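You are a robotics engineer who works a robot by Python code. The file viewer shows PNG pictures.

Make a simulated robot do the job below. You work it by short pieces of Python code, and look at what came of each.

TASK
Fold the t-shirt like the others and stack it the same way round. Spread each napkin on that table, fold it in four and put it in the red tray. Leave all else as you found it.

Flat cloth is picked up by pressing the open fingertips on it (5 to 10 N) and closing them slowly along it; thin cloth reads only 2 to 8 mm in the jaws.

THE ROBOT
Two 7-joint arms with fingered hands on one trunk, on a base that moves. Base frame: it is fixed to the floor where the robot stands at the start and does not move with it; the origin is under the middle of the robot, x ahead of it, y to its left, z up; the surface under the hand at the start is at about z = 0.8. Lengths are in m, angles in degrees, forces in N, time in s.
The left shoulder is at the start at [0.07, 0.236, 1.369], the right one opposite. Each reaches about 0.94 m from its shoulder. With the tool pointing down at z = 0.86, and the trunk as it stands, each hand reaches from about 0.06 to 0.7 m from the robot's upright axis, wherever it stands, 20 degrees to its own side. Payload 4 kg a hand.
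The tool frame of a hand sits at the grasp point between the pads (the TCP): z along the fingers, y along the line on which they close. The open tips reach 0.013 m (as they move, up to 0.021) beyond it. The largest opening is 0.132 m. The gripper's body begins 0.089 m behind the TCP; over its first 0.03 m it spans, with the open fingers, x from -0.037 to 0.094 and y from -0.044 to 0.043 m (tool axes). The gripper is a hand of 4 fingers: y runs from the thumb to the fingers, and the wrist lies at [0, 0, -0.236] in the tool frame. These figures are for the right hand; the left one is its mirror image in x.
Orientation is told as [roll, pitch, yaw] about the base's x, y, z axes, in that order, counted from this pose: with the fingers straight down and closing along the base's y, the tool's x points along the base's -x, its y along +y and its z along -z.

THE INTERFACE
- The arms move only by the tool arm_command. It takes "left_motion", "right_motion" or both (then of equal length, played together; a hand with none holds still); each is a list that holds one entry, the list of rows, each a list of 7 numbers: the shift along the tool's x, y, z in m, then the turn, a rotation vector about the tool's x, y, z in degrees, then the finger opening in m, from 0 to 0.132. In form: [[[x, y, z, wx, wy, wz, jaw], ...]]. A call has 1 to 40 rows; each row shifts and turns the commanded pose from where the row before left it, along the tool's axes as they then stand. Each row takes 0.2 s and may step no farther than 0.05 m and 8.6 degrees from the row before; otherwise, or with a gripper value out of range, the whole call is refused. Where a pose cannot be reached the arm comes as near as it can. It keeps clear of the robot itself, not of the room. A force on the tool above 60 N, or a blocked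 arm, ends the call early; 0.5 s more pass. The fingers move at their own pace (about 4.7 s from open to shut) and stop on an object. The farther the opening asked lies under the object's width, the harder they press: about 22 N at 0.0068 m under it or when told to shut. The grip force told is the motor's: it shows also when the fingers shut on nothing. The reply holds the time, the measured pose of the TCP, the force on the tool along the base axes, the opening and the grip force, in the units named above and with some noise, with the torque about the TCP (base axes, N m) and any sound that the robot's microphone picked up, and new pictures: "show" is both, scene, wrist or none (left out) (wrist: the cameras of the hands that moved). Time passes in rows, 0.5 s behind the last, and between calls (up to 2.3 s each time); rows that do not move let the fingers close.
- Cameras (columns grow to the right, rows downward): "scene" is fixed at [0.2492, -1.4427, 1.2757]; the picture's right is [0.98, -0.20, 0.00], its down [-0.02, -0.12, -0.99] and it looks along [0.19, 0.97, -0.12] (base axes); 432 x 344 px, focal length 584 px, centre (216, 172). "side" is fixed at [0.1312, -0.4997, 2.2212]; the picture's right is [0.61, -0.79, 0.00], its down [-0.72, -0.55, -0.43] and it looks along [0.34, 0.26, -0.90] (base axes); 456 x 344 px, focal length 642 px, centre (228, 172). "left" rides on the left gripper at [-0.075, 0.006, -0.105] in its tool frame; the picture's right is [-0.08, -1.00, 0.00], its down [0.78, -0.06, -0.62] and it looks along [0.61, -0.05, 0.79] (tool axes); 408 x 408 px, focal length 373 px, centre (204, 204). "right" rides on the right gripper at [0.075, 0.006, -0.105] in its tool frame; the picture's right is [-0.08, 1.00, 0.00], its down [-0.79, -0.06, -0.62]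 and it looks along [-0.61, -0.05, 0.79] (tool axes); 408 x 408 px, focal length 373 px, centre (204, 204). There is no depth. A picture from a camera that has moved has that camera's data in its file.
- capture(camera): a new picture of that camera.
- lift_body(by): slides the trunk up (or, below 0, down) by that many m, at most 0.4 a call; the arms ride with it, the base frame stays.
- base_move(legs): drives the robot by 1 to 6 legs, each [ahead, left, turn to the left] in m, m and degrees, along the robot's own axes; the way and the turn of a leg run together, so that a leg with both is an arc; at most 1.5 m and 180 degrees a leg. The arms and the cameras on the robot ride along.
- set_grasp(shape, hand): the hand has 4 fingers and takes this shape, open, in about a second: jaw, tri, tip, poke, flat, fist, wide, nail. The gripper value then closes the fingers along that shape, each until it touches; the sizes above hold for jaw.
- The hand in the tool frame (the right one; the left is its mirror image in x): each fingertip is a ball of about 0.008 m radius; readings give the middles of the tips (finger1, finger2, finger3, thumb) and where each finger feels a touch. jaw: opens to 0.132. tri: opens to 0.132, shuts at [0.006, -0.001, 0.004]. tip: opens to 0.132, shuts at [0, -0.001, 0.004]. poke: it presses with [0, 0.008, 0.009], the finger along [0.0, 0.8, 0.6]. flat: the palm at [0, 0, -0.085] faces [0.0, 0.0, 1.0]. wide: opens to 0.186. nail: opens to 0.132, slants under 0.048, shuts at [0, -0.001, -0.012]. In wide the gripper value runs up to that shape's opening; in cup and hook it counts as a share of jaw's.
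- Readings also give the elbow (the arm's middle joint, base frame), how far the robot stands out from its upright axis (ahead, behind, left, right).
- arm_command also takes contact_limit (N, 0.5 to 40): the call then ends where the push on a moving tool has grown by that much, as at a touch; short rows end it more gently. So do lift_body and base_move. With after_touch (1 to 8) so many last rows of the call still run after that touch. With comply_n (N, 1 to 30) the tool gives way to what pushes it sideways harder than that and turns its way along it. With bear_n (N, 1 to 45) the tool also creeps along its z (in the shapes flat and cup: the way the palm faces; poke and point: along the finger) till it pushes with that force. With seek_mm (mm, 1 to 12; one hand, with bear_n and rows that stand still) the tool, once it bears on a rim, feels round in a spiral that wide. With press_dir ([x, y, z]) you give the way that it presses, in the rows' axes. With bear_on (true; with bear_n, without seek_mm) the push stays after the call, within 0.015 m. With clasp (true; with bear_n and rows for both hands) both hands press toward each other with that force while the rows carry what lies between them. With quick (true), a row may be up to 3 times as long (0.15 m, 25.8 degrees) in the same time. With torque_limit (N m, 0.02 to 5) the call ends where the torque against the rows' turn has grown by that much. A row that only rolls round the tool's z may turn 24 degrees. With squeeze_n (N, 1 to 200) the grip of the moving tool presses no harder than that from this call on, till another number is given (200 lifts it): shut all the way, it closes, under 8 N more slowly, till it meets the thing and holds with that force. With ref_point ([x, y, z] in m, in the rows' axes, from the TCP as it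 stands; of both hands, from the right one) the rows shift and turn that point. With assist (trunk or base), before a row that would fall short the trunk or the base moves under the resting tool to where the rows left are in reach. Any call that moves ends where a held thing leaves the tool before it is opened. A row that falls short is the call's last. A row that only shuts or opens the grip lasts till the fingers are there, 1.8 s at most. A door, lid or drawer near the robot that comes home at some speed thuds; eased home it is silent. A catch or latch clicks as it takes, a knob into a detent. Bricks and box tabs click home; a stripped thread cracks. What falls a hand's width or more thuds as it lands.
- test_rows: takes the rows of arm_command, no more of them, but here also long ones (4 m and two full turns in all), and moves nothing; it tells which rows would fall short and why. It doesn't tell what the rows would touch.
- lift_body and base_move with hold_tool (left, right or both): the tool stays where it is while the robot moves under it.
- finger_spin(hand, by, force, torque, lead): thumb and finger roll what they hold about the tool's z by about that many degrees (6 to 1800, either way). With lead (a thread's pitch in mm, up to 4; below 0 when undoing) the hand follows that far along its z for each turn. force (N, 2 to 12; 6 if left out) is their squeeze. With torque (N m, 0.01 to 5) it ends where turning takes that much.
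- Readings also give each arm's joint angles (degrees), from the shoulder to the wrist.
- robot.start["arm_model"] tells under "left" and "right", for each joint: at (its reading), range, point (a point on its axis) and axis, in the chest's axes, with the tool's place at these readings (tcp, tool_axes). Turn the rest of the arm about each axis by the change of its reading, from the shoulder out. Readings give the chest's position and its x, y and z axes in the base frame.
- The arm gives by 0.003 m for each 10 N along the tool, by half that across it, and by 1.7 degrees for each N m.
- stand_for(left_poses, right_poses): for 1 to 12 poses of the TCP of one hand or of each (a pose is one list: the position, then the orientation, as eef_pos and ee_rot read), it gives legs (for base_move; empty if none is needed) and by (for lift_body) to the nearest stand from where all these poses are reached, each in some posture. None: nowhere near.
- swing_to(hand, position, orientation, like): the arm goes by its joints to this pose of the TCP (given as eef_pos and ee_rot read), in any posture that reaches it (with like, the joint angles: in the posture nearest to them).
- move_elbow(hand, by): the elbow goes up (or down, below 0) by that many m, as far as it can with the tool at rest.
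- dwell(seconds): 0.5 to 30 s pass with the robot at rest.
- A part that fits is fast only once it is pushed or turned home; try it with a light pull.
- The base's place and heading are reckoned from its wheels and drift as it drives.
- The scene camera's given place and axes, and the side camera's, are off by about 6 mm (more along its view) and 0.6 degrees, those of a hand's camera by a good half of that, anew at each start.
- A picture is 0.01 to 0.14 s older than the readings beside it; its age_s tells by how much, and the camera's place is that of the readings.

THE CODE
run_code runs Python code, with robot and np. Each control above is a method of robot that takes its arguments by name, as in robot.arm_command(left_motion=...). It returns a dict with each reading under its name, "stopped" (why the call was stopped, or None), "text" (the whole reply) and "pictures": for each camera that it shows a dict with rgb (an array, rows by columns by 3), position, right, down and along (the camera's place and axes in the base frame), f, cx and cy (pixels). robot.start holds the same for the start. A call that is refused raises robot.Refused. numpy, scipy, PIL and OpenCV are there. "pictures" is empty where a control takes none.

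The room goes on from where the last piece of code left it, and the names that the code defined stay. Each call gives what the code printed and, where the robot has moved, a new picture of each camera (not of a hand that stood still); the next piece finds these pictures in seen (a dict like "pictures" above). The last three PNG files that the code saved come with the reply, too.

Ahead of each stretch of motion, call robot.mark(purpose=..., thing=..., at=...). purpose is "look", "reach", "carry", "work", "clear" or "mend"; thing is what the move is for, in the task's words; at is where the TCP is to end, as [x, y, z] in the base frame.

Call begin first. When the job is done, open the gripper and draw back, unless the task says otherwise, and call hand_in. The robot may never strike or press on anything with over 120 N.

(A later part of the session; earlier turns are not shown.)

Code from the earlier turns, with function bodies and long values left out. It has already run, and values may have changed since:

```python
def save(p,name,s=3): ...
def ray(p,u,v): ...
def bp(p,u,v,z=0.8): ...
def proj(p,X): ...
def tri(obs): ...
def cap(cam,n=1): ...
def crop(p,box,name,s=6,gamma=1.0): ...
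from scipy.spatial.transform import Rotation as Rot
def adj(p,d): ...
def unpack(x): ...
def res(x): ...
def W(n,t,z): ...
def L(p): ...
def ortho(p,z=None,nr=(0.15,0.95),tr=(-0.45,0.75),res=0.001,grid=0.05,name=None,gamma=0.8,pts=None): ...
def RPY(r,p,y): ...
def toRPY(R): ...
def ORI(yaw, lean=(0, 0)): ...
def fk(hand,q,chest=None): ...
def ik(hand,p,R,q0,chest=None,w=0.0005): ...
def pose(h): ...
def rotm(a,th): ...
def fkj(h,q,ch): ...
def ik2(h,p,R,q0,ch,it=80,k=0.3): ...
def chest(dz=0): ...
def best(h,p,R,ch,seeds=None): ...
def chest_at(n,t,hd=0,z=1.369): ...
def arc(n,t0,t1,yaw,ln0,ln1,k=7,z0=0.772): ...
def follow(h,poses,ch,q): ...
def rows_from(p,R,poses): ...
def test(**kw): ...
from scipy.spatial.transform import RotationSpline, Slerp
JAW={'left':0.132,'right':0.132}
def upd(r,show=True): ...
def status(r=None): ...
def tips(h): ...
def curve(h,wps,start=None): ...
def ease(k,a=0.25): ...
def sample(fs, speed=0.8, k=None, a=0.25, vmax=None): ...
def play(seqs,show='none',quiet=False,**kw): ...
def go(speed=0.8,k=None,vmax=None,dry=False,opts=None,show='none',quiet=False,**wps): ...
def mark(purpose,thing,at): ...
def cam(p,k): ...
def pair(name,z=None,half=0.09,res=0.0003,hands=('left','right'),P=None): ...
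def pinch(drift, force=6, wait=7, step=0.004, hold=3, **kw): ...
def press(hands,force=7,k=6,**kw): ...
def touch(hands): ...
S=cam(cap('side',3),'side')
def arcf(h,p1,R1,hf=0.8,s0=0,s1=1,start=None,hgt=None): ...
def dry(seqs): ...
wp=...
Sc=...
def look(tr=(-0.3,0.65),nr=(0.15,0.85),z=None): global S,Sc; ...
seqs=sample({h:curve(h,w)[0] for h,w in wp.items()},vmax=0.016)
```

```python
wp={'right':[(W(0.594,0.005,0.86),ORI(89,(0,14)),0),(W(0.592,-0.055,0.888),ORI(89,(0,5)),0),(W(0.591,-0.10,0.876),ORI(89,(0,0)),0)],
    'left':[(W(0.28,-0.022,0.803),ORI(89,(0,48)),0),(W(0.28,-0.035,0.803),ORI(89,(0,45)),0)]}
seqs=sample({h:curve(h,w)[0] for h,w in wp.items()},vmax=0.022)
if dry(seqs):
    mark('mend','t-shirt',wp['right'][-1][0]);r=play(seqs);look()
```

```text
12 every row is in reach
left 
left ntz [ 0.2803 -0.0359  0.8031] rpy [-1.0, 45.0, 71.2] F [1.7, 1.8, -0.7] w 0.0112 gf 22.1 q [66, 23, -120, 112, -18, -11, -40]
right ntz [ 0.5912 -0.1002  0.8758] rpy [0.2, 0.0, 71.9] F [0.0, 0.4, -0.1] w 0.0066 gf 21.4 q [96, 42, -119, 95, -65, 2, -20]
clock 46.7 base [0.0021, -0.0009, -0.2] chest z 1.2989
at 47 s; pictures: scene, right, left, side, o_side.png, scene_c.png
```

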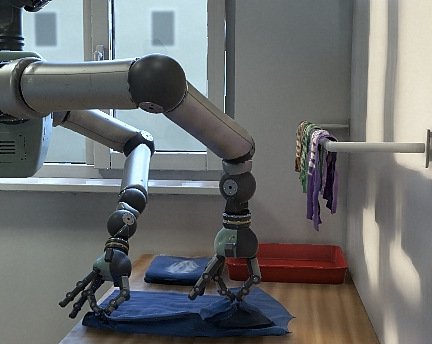

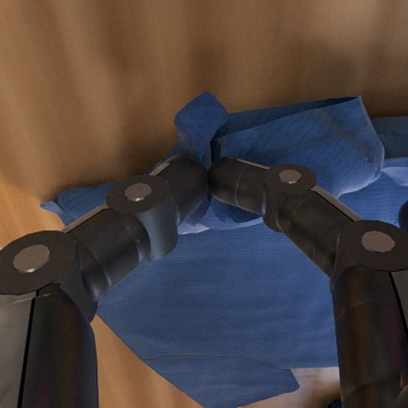

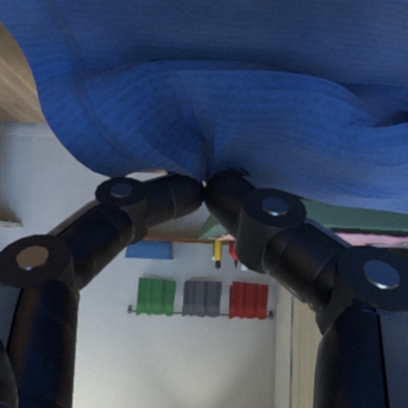

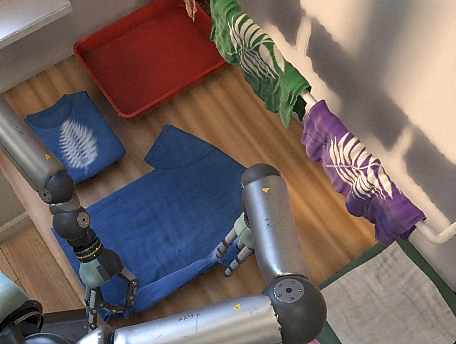

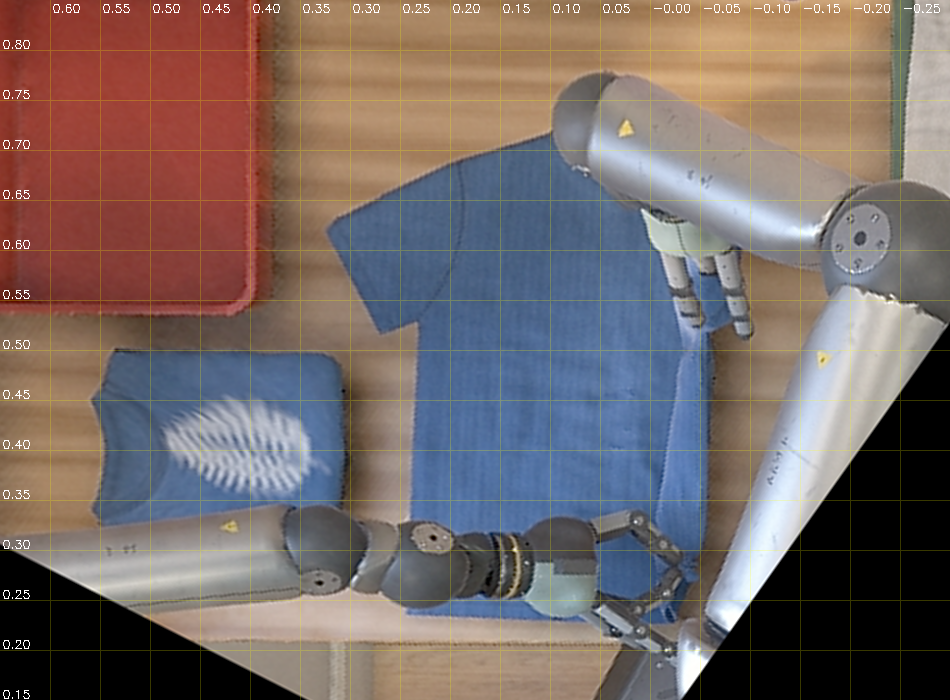

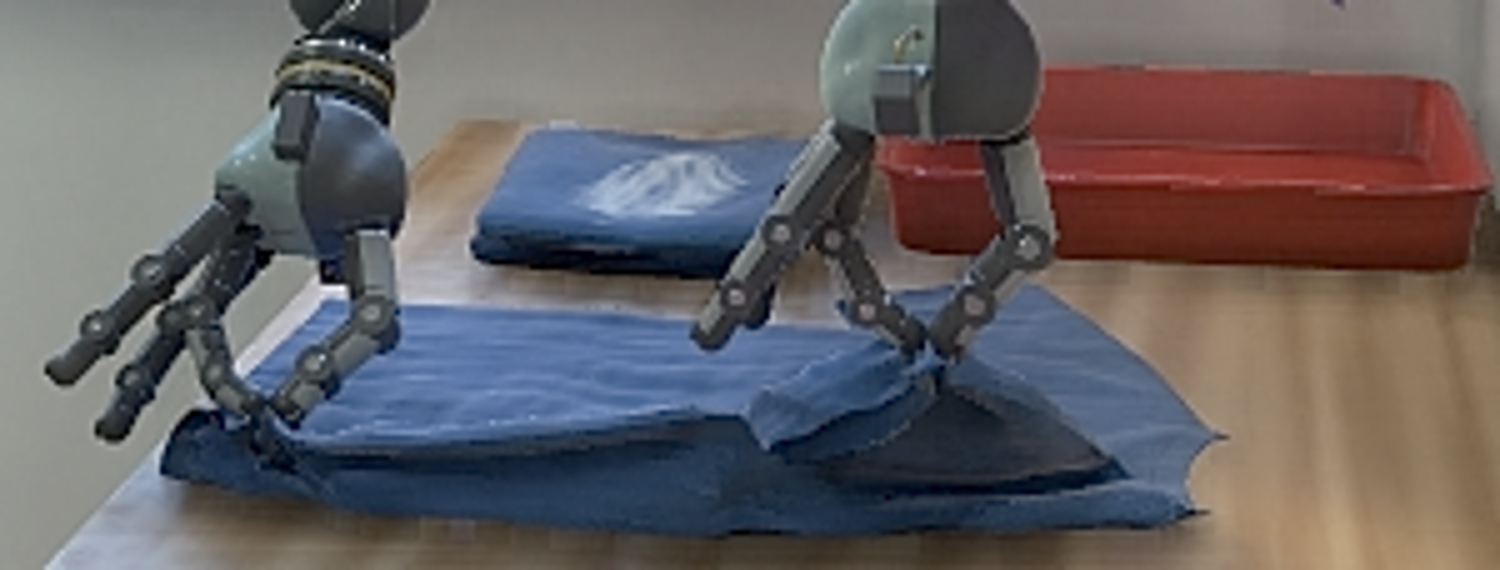

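```python
wp={'right':[(W(0.594,-0.032,0.876),ORI(89,(0,8)),0),(W(0.597,0.011,0.847),ORI(89,(0,15)),0),(W(0.598,0.040,0.797),ORI(89,(0,20)),0)],
    'left':[(W(0.281,-0.024,0.803),ORI(89,(0,48)),0),(W(0.282,-0.012,0.797),ORI(89,(0,51)),0)]}
seqs=sample({h:curve(h,w)[0] for h,w in wp.items()},vmax=0.02)
if dry(seqs):
    mark('work','t-shirt',wp['right'][-1][0]);r=play(seqs);look()
```

```text
12 every row is in reach
left 
left ntz [ 0.2818 -0.012   0.7977] rpy [-1.4, 50.8, 71.3] F [2.0, 1.8, -1.0] w 0.0112 gf 21.6 q [64, 29, -121, 110, -13, -3, -47]
right ntz [0.5983 0.0395 0.7963] rpy [-0.6, 20.0, 71.6] F [-1.5, 0.2, -0.1] w 0.0066 gf 22.3 q [81, -4, -126, 45, -77, 11, -19]
clock 50.4 base [0.0021, -0.0009, -0.2] chest z 1.2992
at 50 s; pictures: scene, right, left, side, o_side.png, scene_c.png
```

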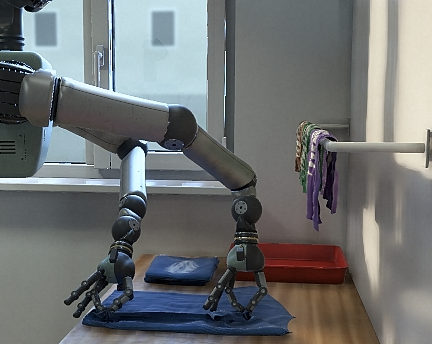

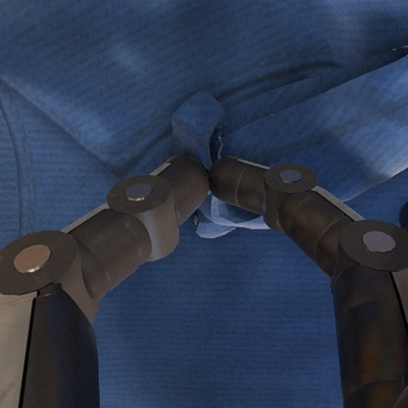

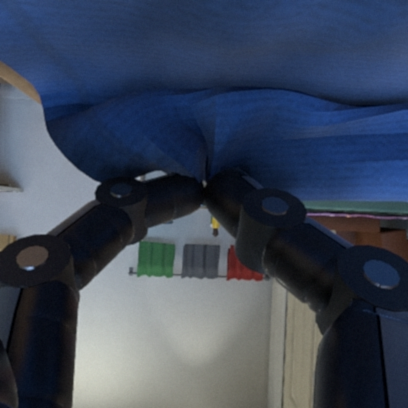

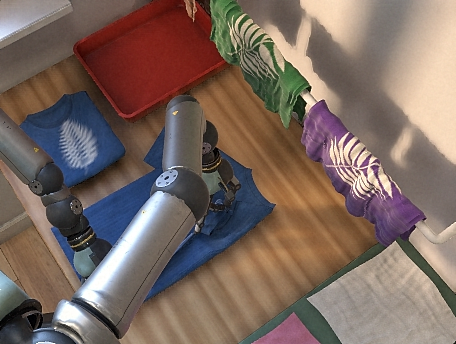

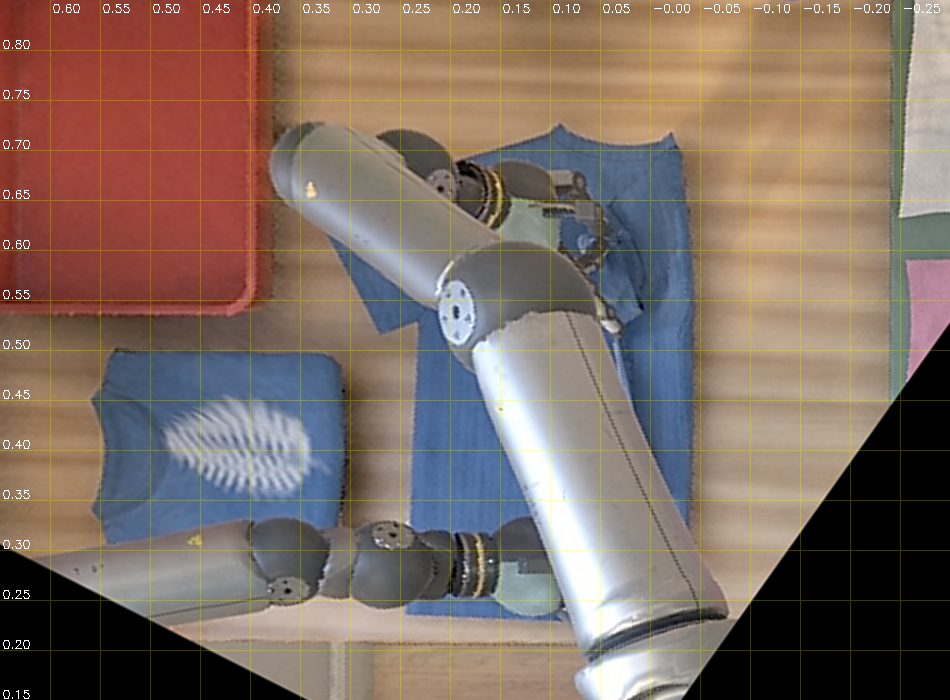

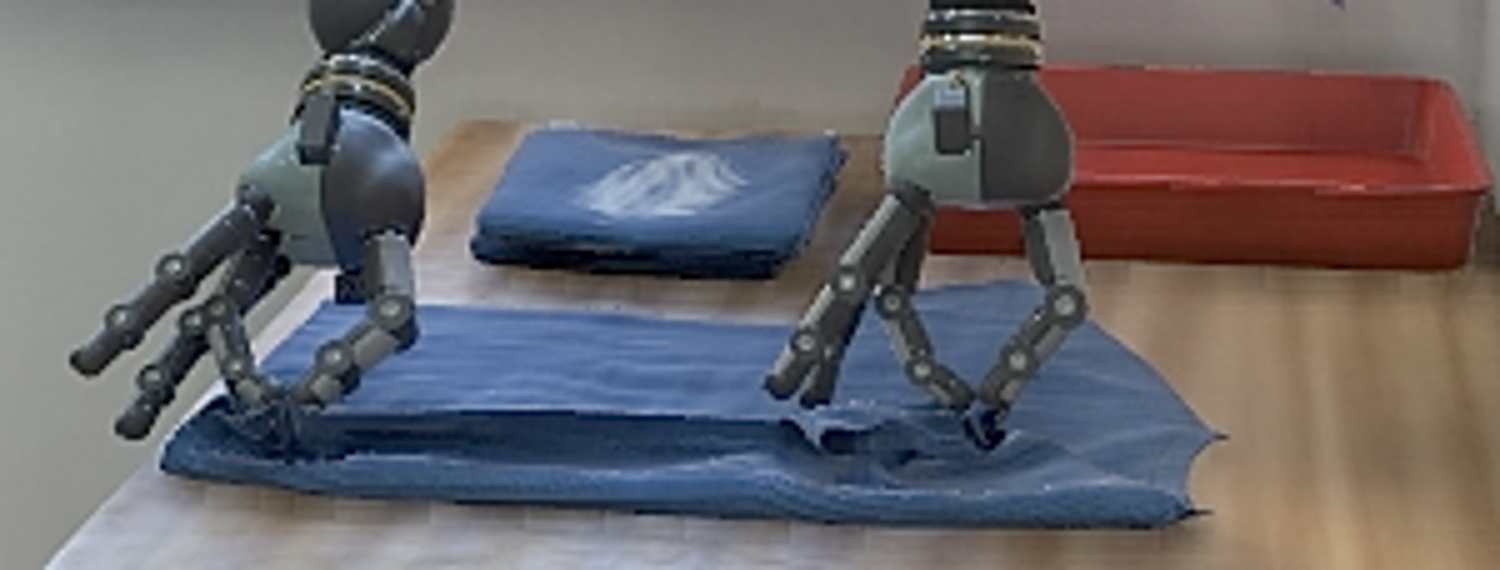

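```python
def seq(h,wps,ks):
    # piecewise-linear waypoints with given row counts
    p,R=pose(h);j=JAW[h];out=[]
    for (p2,R2,j2),k in zip(wps,ks):
        sl=Slerp([0,1],Rot.from_matrix([R,R2]))
        for i in range(1,k+1): out.append((p+(p2-p)*i/k,sl(i/k).as_matrix(),j+(j2-j)*i/k))
        p,R,j=p2,R2,j2
    return out
JAW['left']=0.012;JAW['right']=0.012
seqs={'right':seq('right',[(W(0.598,0.046,0.795),ORI(89,(0,19)),0.026),(W(0.597,0.075,0.798),ORI(89,(0,10)),0.042),(W(0.58,0.085,0.84),ORI(89,(0,0)),0.046),(W(0.52,0.0,0.90),ORI(89,(0,0)),0.046)],[3,4,3,4]),
      'left':seq('left',[(W(0.282,-0.005,0.797),ORI(89,(0,51)),0.026),(W(0.282,0.025,0.798),ORI(89,(0,48)),0.042),(W(0.285,0.07,0.83),ORI(89,(0,35)),0.046),(W(0.32,0.18,0.90),ORI(89,(0,15)),0.046)],[3,4,3,4])}
if dry(seqs):
    mark('clear','t-shirt',W(0.52,0,0.9));r=play(seqs);look()
```

```text
14 every row is in reach
left 
left ntz [0.3204 0.1804 0.8993] rpy [-0.2, 15.0, 71.6] F [0.7, 0.7, -0.1] w 0.0442 gf 0.0 q [98, 34, -121, 127, -50, -5, -21]
right ntz [0.5196 0.0007 0.9012] rpy [0.0, -0.1, 71.9] F [-0.1, 0.4, 0.1] w 0.0452 gf 0.1 q [94, 32, -111, 104, -71, -1, -1]
clock 54.4 base [0.0021, -0.0009, -0.2] chest z 1.2994
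at 54 s; pictures: scene, right, left, side, o_side.png, scene_c.png
```

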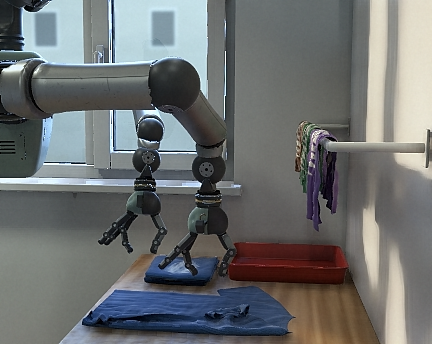

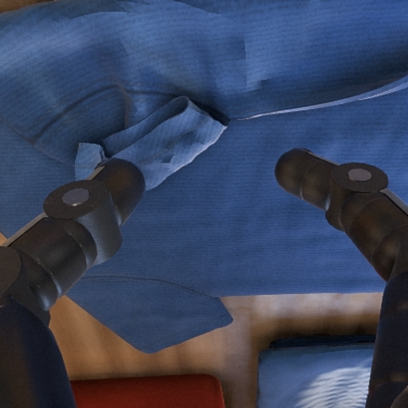

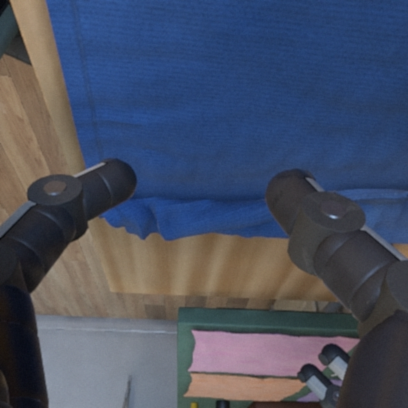

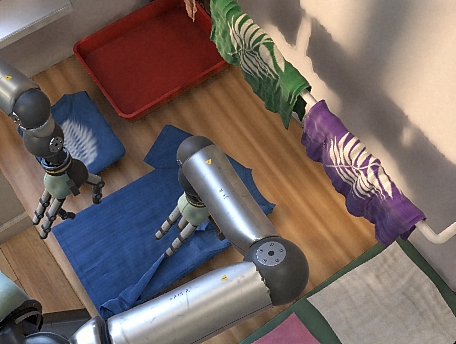

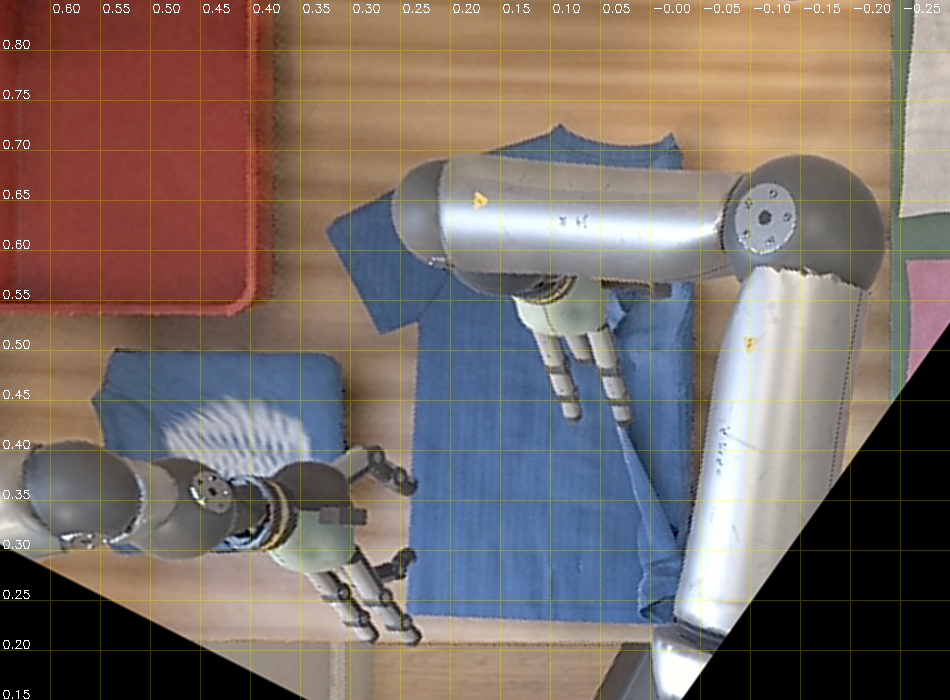

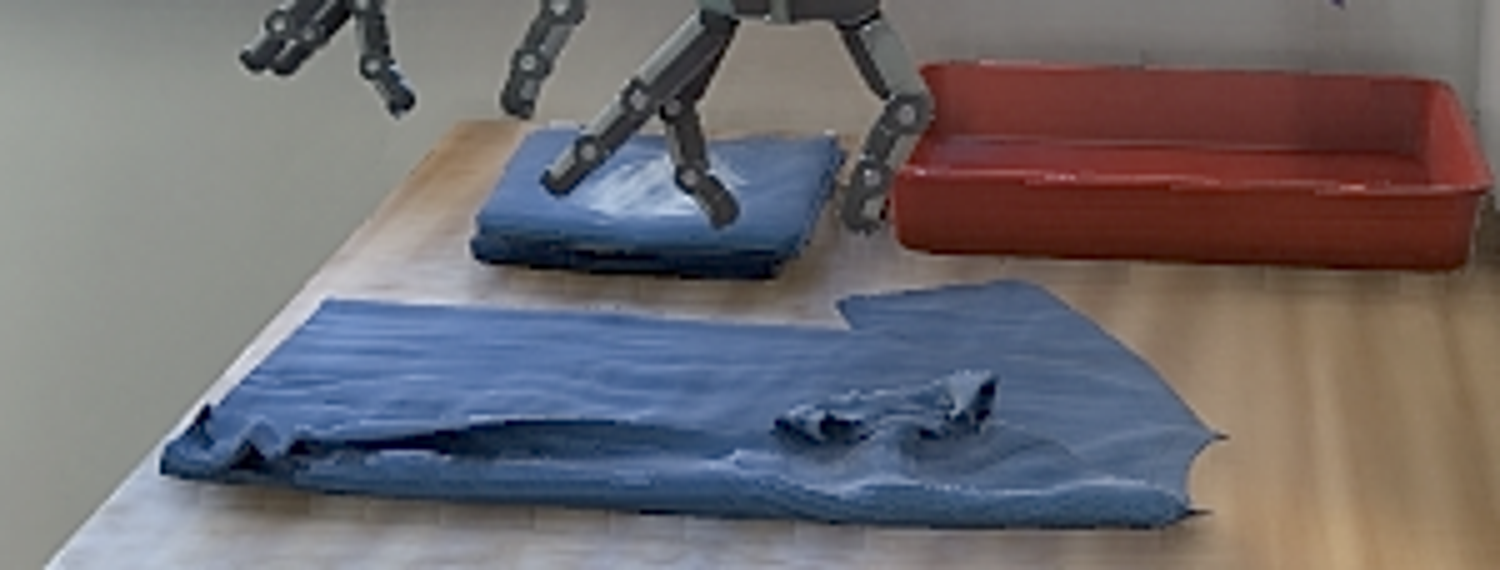

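```python
B={k:cap(k,3) for k in ['right','left']}
crop(B['right'],(0,0,330,230),'r_c.png',4,0.6);crop(B['left'],(80,150,408,270),'l_c.png',4,0.6)
crop(cap('side',4),(80,230,200,330),'side_c.png',9,0.55)
for nm,o in {'sleeve tip':[(B['right'],88,148),(Sc,50+975/5,230+378/5)],'sleeve low':[(B['right'],186,97),(Sc,50+825/5,230+425/5)],'pit':[(B['right'],227,123),(Sc,50+775/5,230+425/5)]}.items():
    x,e=tri(o);print(nm,L(x),e)
```

```text
sleeve tip [0.6009 0.037  0.8006] [array([-7.7,  4. ]), array([-2. ,  1.1])]
sleeve low [0.5342 0.0143 0.7852] [array([-3.8,  1.1]), array([-1. ,  0.2])]
pit [0.5088 0.0383 0.7755] [array([-1.9,  0.4]), array([-0.5,  0. ])]
at 54 s; pictures: r_c.png, l_c.png, side_c.png
```

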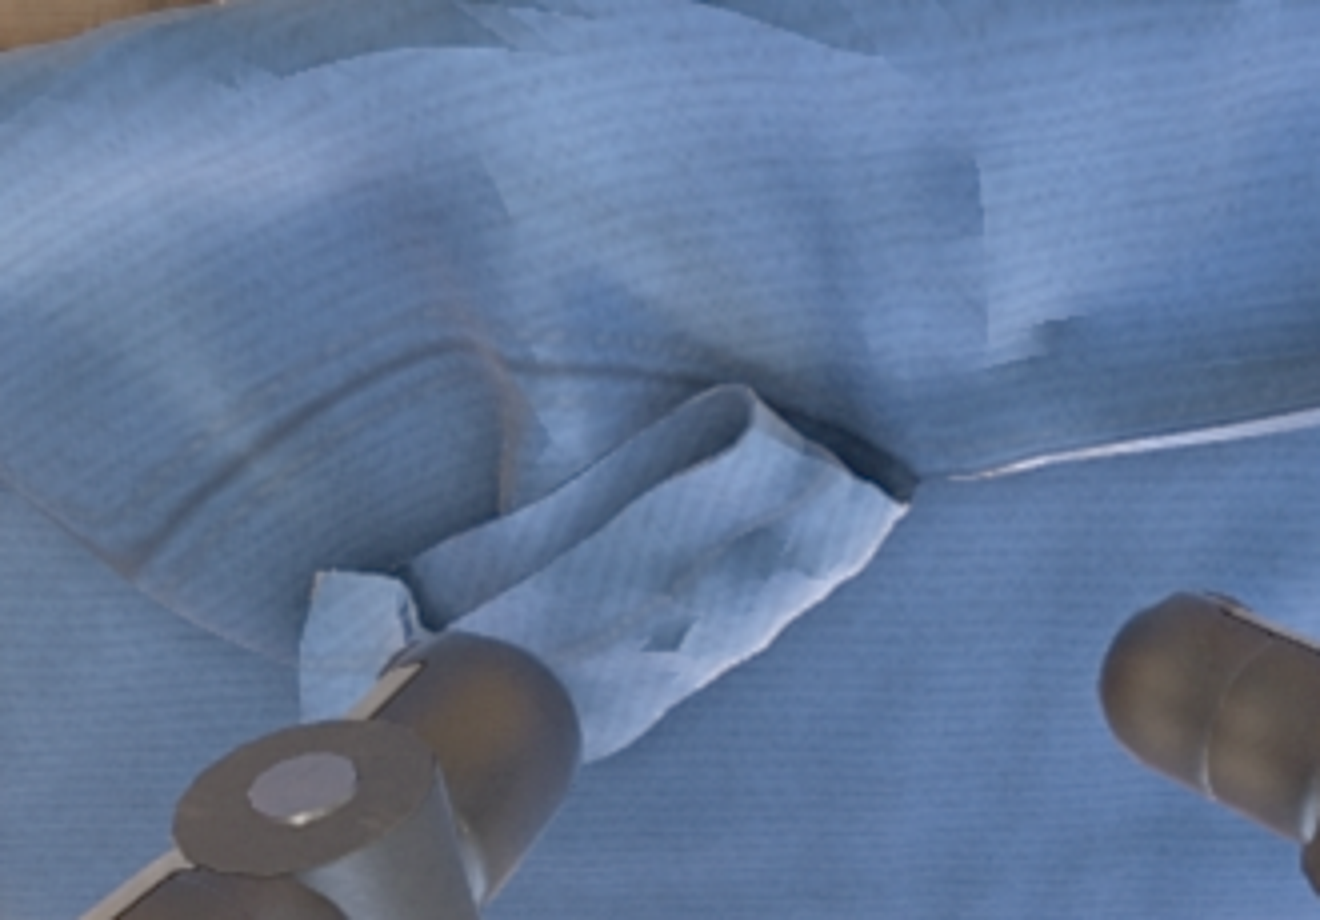

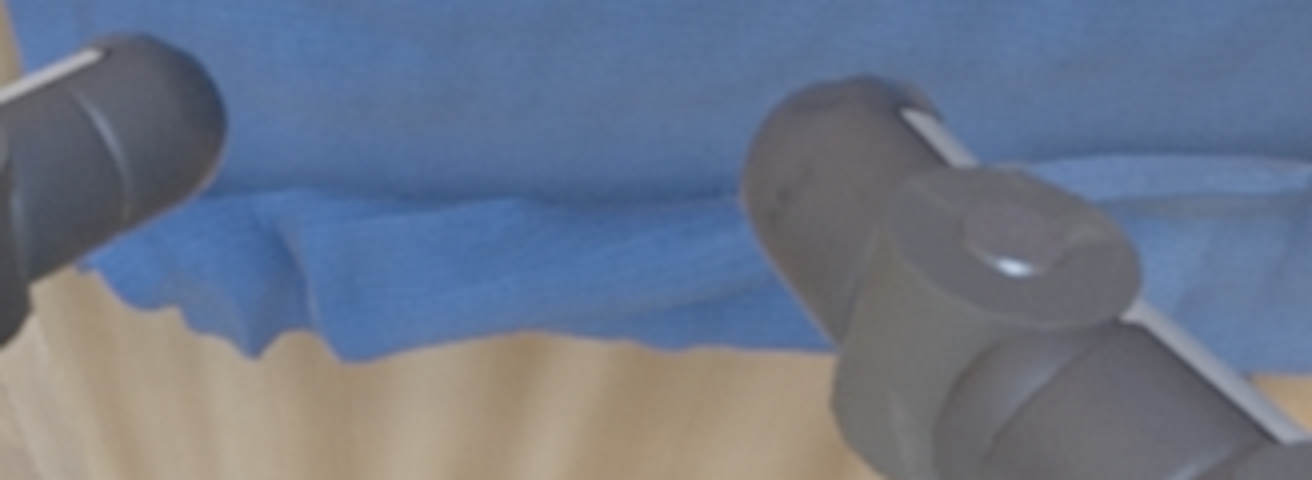

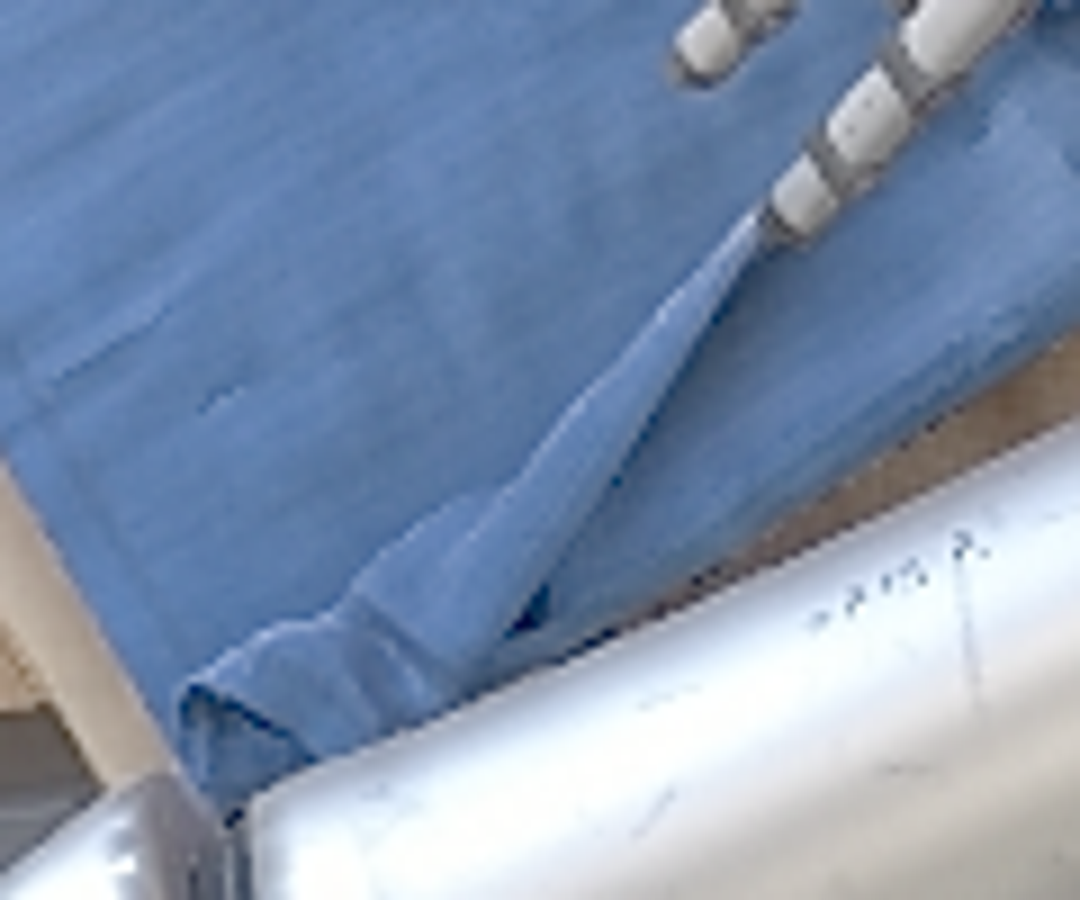

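```python
crop(Sc,(70,295,290,340),'scene_c.png',7,0.55)
Sd=cam(cap('side',3),'side')
for nm,o in {'hem pk1':[(B['left'],144,239.5),(Sc,101,316)],'hem pk2':[(B['left'],167.5,240.5),(Sc,107,316.4)],'hem corner':[(Sd,80+190/9,230+688/9),(Sc,91,311.5)],
  'slv low':[(B['right'],186,97),(Sc,50+815/5,230+420/5)]}.items():
    x,e=tri(o);print(nm,L(x),e)
for u,v in[(80,143),(101,144),(186,97),(227,123),(150,188)]:print((u,v),[L(bp(B['right'],u,v,z)).round(3) for z in(0.77,0.78,0.79)],[proj(Sc,bp(B['right'],u,v,z)).round(1) for z in(0.77,0.78,0.79)])
for u,v in[(190,688),(310,760),(460,670),(530,600),(760,220),(350,595)]:print((u,v),[L(bp(Sd,80+u/9,230+v/9,z)).round(3) for z in(0.78,)],[proj(Sc,bp(Sd,80+u/9,230+v/9,z)).round(1) for z in(0.77,0.78,0.79)])
```

```text
hem pk1 [ 0.2741 -0.034   0.7908] [array([ 3. , -1.2]), array([-1.2, -0.5])]
hem pk2 [ 0.2931 -0.0376  0.7905] [array([-0.9,  0.3]), array([0.4, 0.1])]
hem corner [0.2399 0.0025 0.7853] [array([ 0.4, -0.5]), array([-0.7,  0.1])]
slv low [0.5317 0.0125 0.7885] [array([-0.4,  0.1]), array([-0.1,  0. ])]
(80, 143) [array([0.612, 0.046, 0.77 ]), array([0.608, 0.041, 0.78 ]), array([0.604, 0.036, 0.79 ])] [array([247.8, 317.9]), array([246. , 314.5]), array([244.1, 311.1])]
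(101, 144) [array([0.598, 0.049, 0.77 ]), array([0.594, 0.043, 0.78 ]), array([0.59 , 0.038, 0.79 ])] [array([241.7, 317.3]), array([240.1, 314. ]), array([238.5, 310.6])]
(186, 97) [array([0.533, 0.02 , 0.77 ]), array([0.532, 0.016, 0.78 ]), array([0.531, 0.012, 0.79 ])] [array([213.7, 320.5]), array([213.2, 317. ]), array([212.7, 313.5])]
(227, 123) [array([0.507, 0.041, 0.77 ]), array([0.508, 0.036, 0.78 ]), array([0.508, 0.031, 0.79 ])] [array([204. , 316.8]), array([203.9, 313.5]), array([203.7, 310.2])]
(150, 188) [array([0.57, 0.09, 0.77]), array([0.567, 0.083, 0.78 ]), array([0.565, 0.076, 0.79 ])] [array([231.5, 310.7]), array([230.3, 307.8]), array([229.2, 304.8])]
(190, 688) [array([0.238, 0.004, 0.78 ])] [array([ 90.3, 317.1]), array([ 89.9, 313.6]), array([ 89.5, 310. ])]
(310, 760) [array([ 0.253, -0.029,  0.78 ])] [array([ 92.2, 322.6]), array([ 91.8, 318.9]), array([ 91.4, 315.2])]
(460, 670) [array([ 0.296, -0.032,  0.78 ])] [array([109.8, 323.8]), array([109.3, 320.1]), array([108.9, 316.3])]
(530, 600) [array([ 0.32 , -0.027,  0.78 ])] [array([120.5, 323.4]), array([120. , 319.7]), array([119.5, 316. ])]
(760, 220) [array([0.422, 0.023, 0.78 ])] [array([168.1, 317.4]), array([167.4, 313.9]), array([166.7, 310.3])]
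(350, 595) [array([0.283, 0.001, 0.78 ])] [array([108.5, 318.4]), array([108. , 314.8]), array([107.5, 311.2])]
at 54 s; pictures: scene_c.png
```

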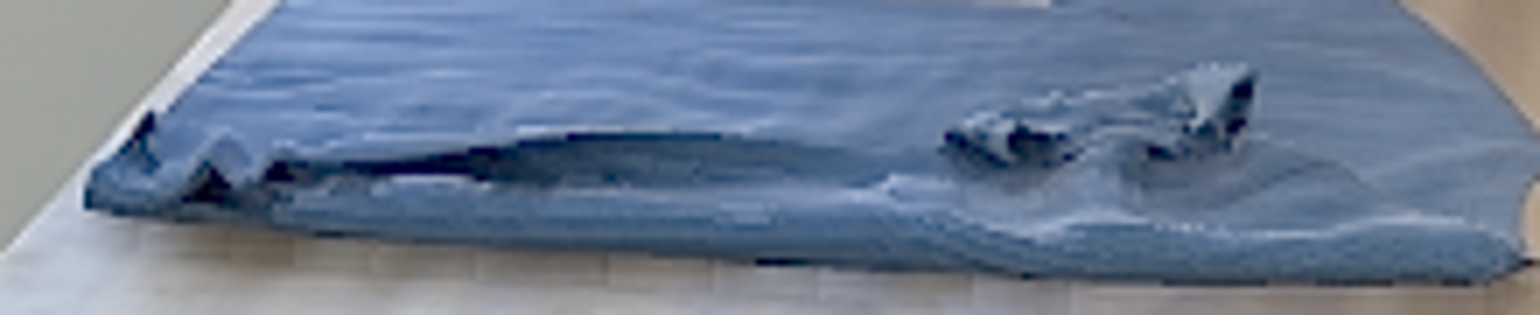

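```python
wp={'right':[(W(0.575,-0.012,0.83),ORI(110,(0,5)),0.04),(W(0.58,-0.008,0.790),ORI(115,(0,5)),0.04)],
    'left':[(W(0.29,0.0,0.85),ORI(90,(0,18)),0.035),(W(0.283,-0.058,0.815),ORI(90,(0,20)),0.035),(W(0.282,-0.062,0.791),ORI(90,(0,20)),0.035)]}
s1=sample({h:curve(h,w)[0] for h,w in wp.items()},vmax=0.04)
wp2={'right':[(W(0.56,0.025,0.788),ORI(115,(0,5)),0.04),(W(0.535,0.07,0.786),ORI(118,(0,3)),0.04),(W(0.512,0.108,0.781),ORI(120,(0,0)),0.04),(W(0.50,0.128,0.782),ORI(120,(0,0)),0.04),(W(0.49,0.135,0.83),ORI(115,(0,-5)),0.04)],
     'left':[(W(0.282,-0.022,0.791),ORI(90,(0,20)),0.035),(W(0.281,0.015,0.787),ORI(90,(0,20)),0.035),(W(0.28,0.045,0.781),ORI(90,(0,20)),0.035),(W(0.28,0.065,0.781),ORI(90,(0,20)),0.035),(W(0.285,0.11,0.83),ORI(90,(0,20)),0.035)]}
s2=sample({h:curve(h,w,start=s1[h][-1])[0] for h,w in wp2.items()},vmax=0.013,a=0.1)
sq={h:s1[h]+s2[h] for h in s1}
if dry(sq):
    mark('mend','t-shirt',wp2['right'][-1][0]);r=play(sq);look()
```

```text
33 every row is in reach
left 
left ntz [0.2848 0.11   0.83  ] rpy [0.2, 20.0, 72.8] F [0.6, 1.0, -0.2] w 0.0353 gf 0.1 q [85, 27, -123, 124, -42, -16, -21]
right ntz [0.4902 0.1352 0.8298] rpy [-2.3, -4.4, 97.9] F [0.2, 0.2, 0.1] w 0.0399 gf 0.2 q [86, 13, -112, 88, -61, -4, -23]
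clock 61.3 base [0.0021, -0.0009, -0.2] chest z 1.2988
at 61 s; pictures: scene, right, left, side, o_side.png, scene_c.png
```

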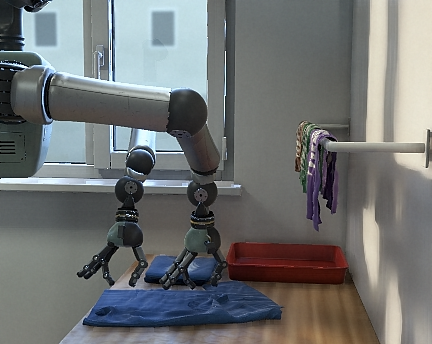

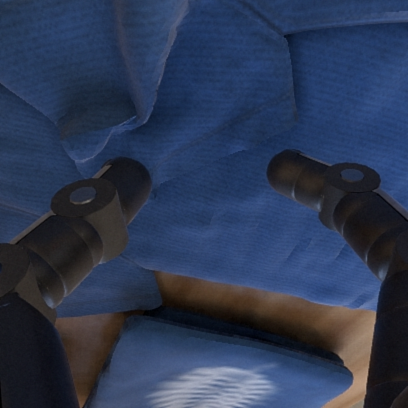

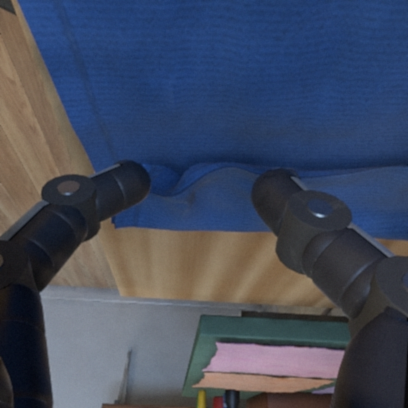

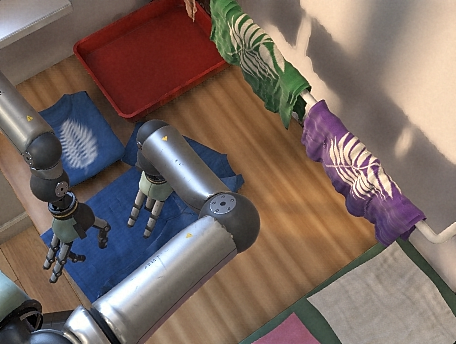

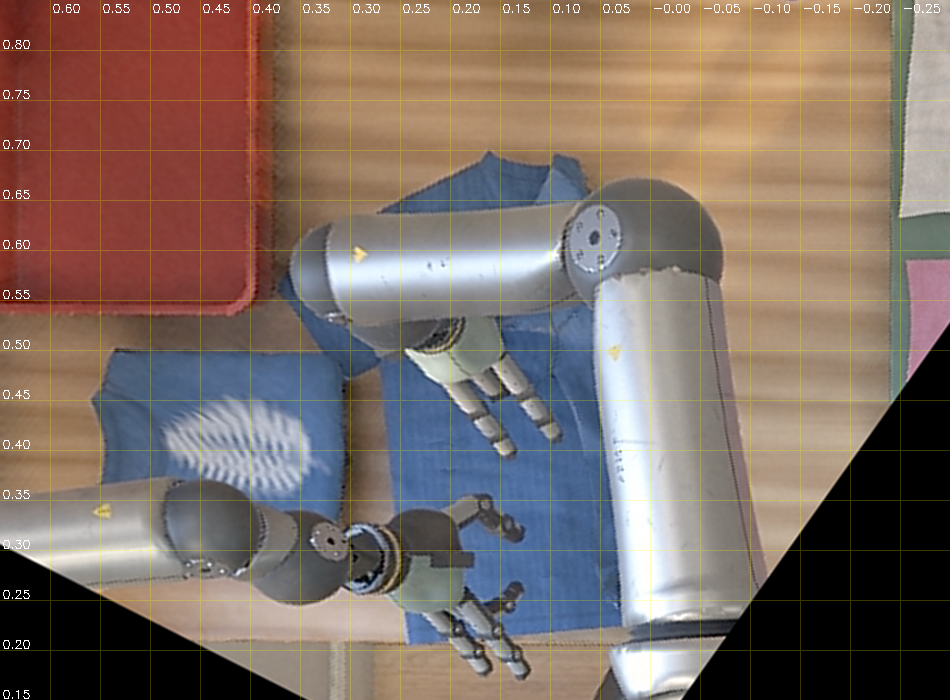

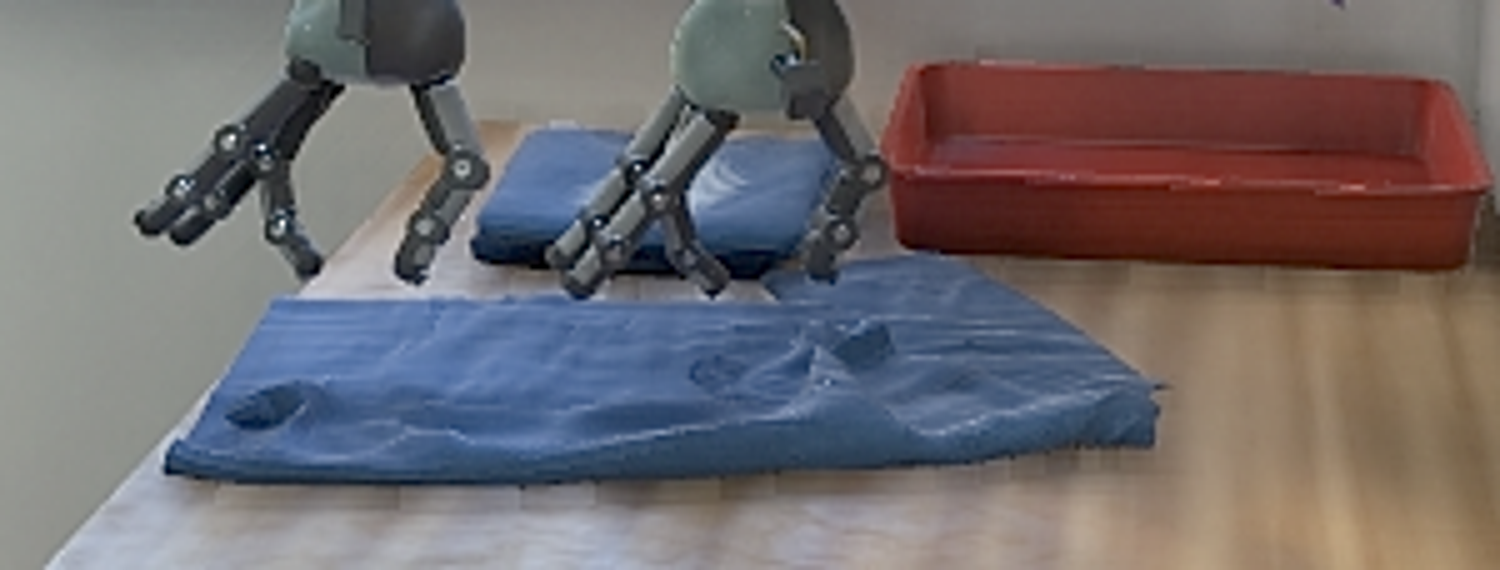

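```python
mark('look','t-shirt',W(0.53,-0.17,0.93))
r=go(right=[(W(0.51,0.0,0.90),ORI(100,(0,-3)),0.04),(W(0.53,-0.17,0.94),ORI(90,(0,-5)),0.04)],left=[(W(0.36,0.30,0.95),ORI(90,(0,5)),0.04)])
look()
B={k:cap(k,3) for k in ['right','left']}
crop(B['right'],(0,0,408,408),'r_c.png',3,0.6)
```

```text
left ntz [0.3586 0.3004 0.9499] rpy [-0.4, 5.3, 72.7] F [0.6, 0.6, 0.2] w 0.0396 gf 0.1 q [110, 42, -124, 123, -61, 4, -30]
right ntz [ 0.5298 -0.1706  0.9397] rpy [0.3, -5.1, 72.7] F [0.2, 0.2, 0.0] w 0.0399 gf 0.1 q [101, 64, -112, 115, -72, 1, -22]
clock 64.5 base [0.0021, -0.0009, -0.2] chest z 1.3011
at 65 s; pictures: scene, right, left, side, o_side.png, scene_c.png, r_c.png
```

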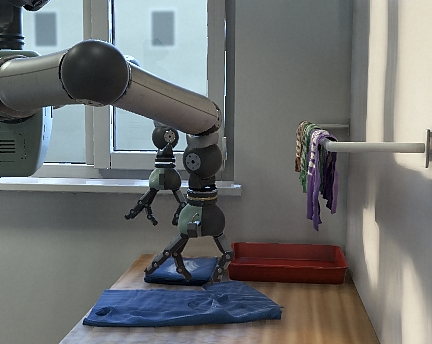

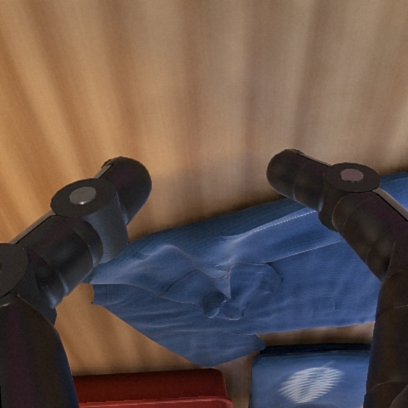

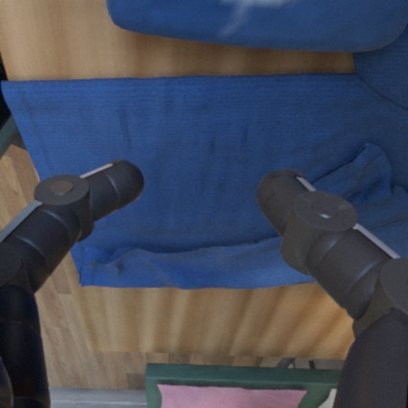

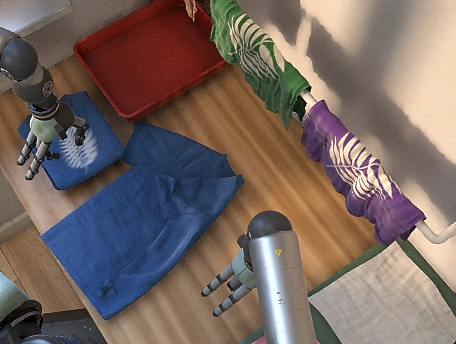

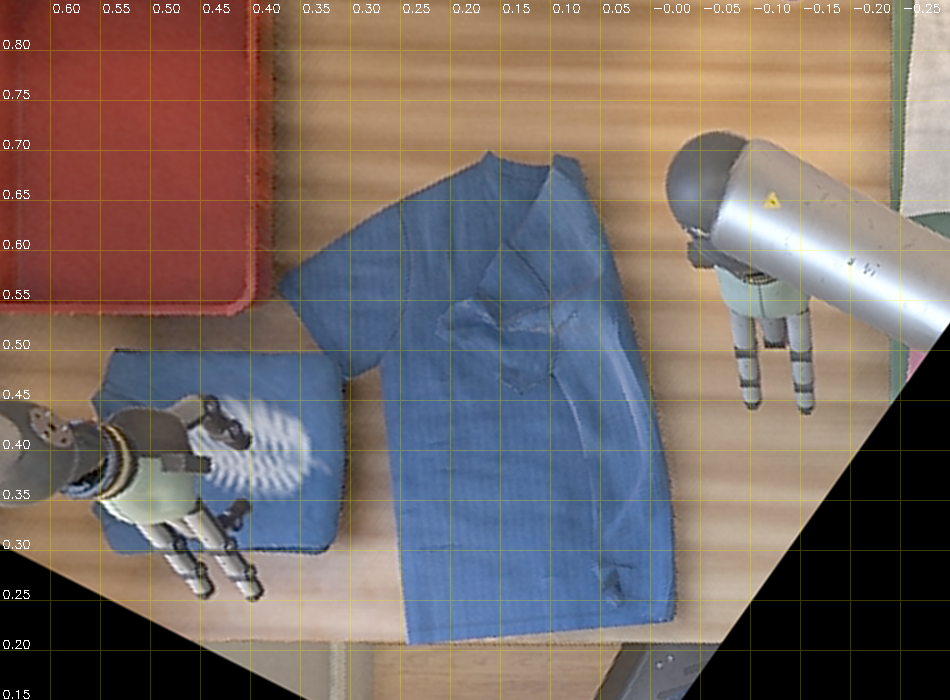

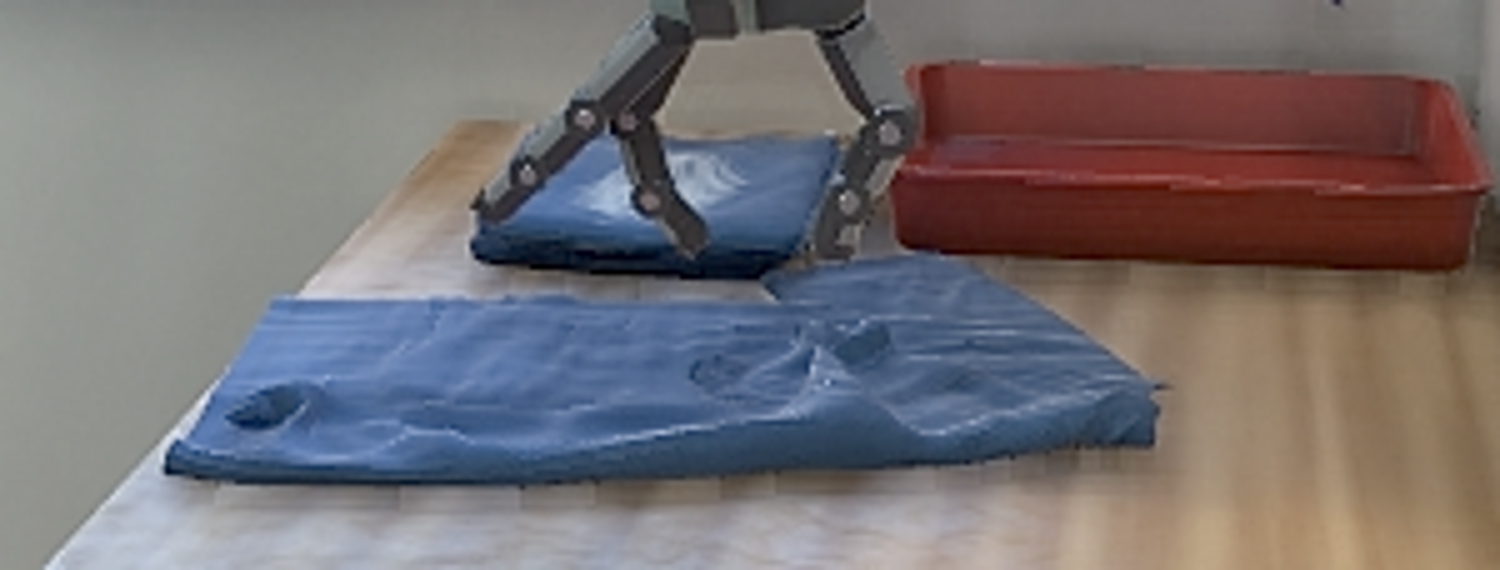

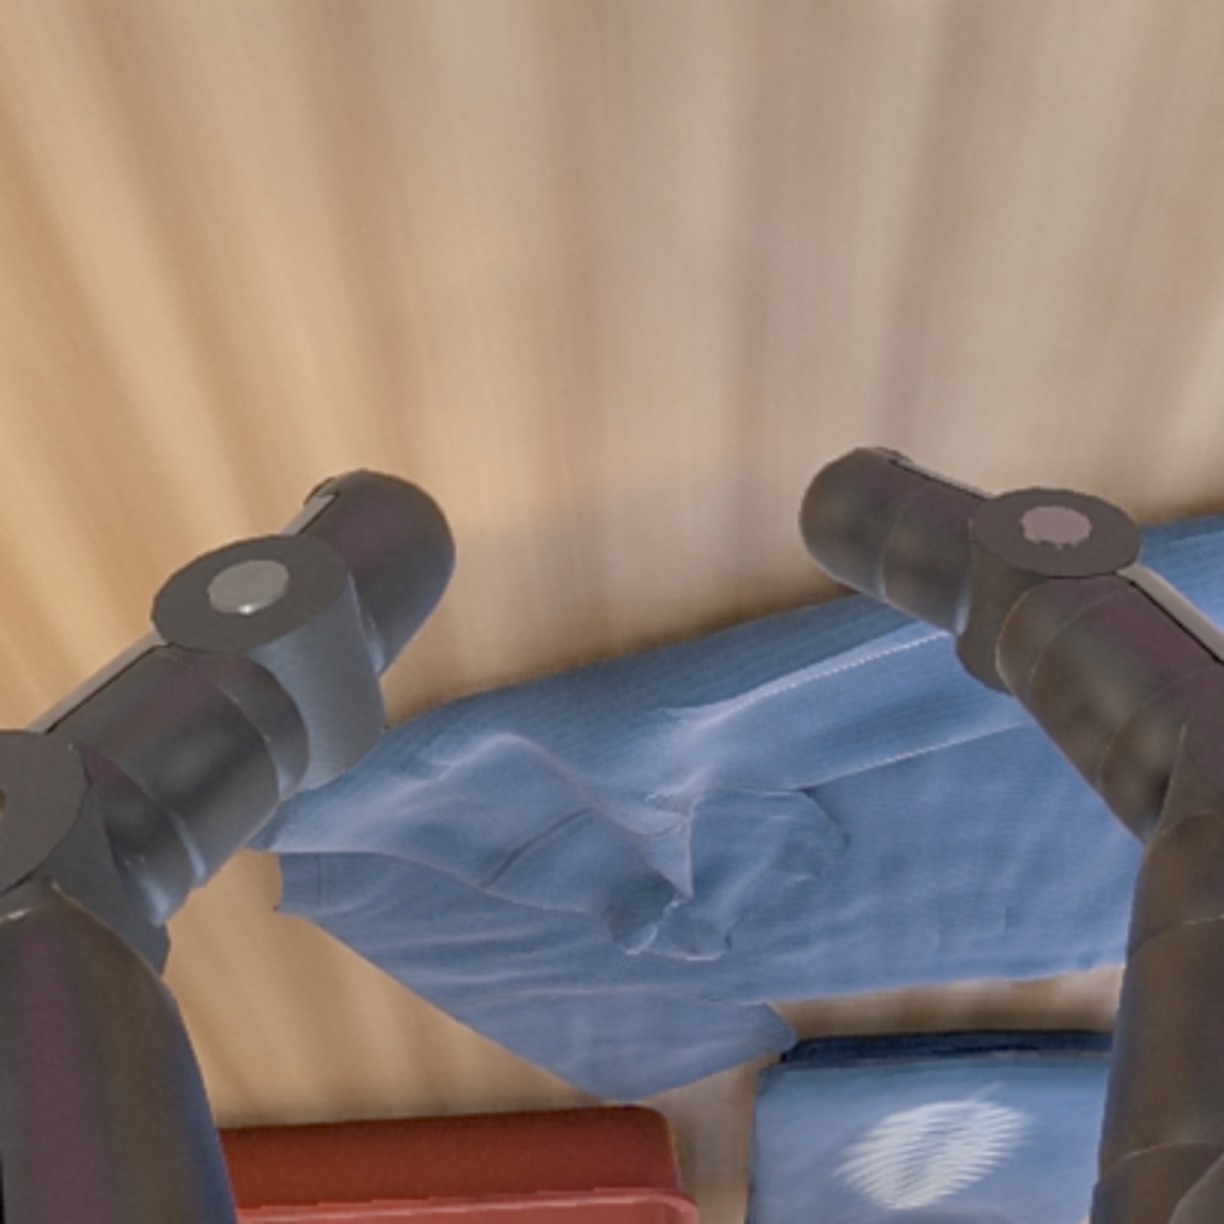

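```python
crop(B['right'],(150,230,300,335),'r_c.png',9,0.55)
crop(S,(135,150,225,230),'side_c.png',12,0.5)
crop(Sc,(175,280,265,325),'scene_c.png',14,0.55)
```

```text
at 65 s; pictures: r_c.png, side_c.png, scene_c.png
```

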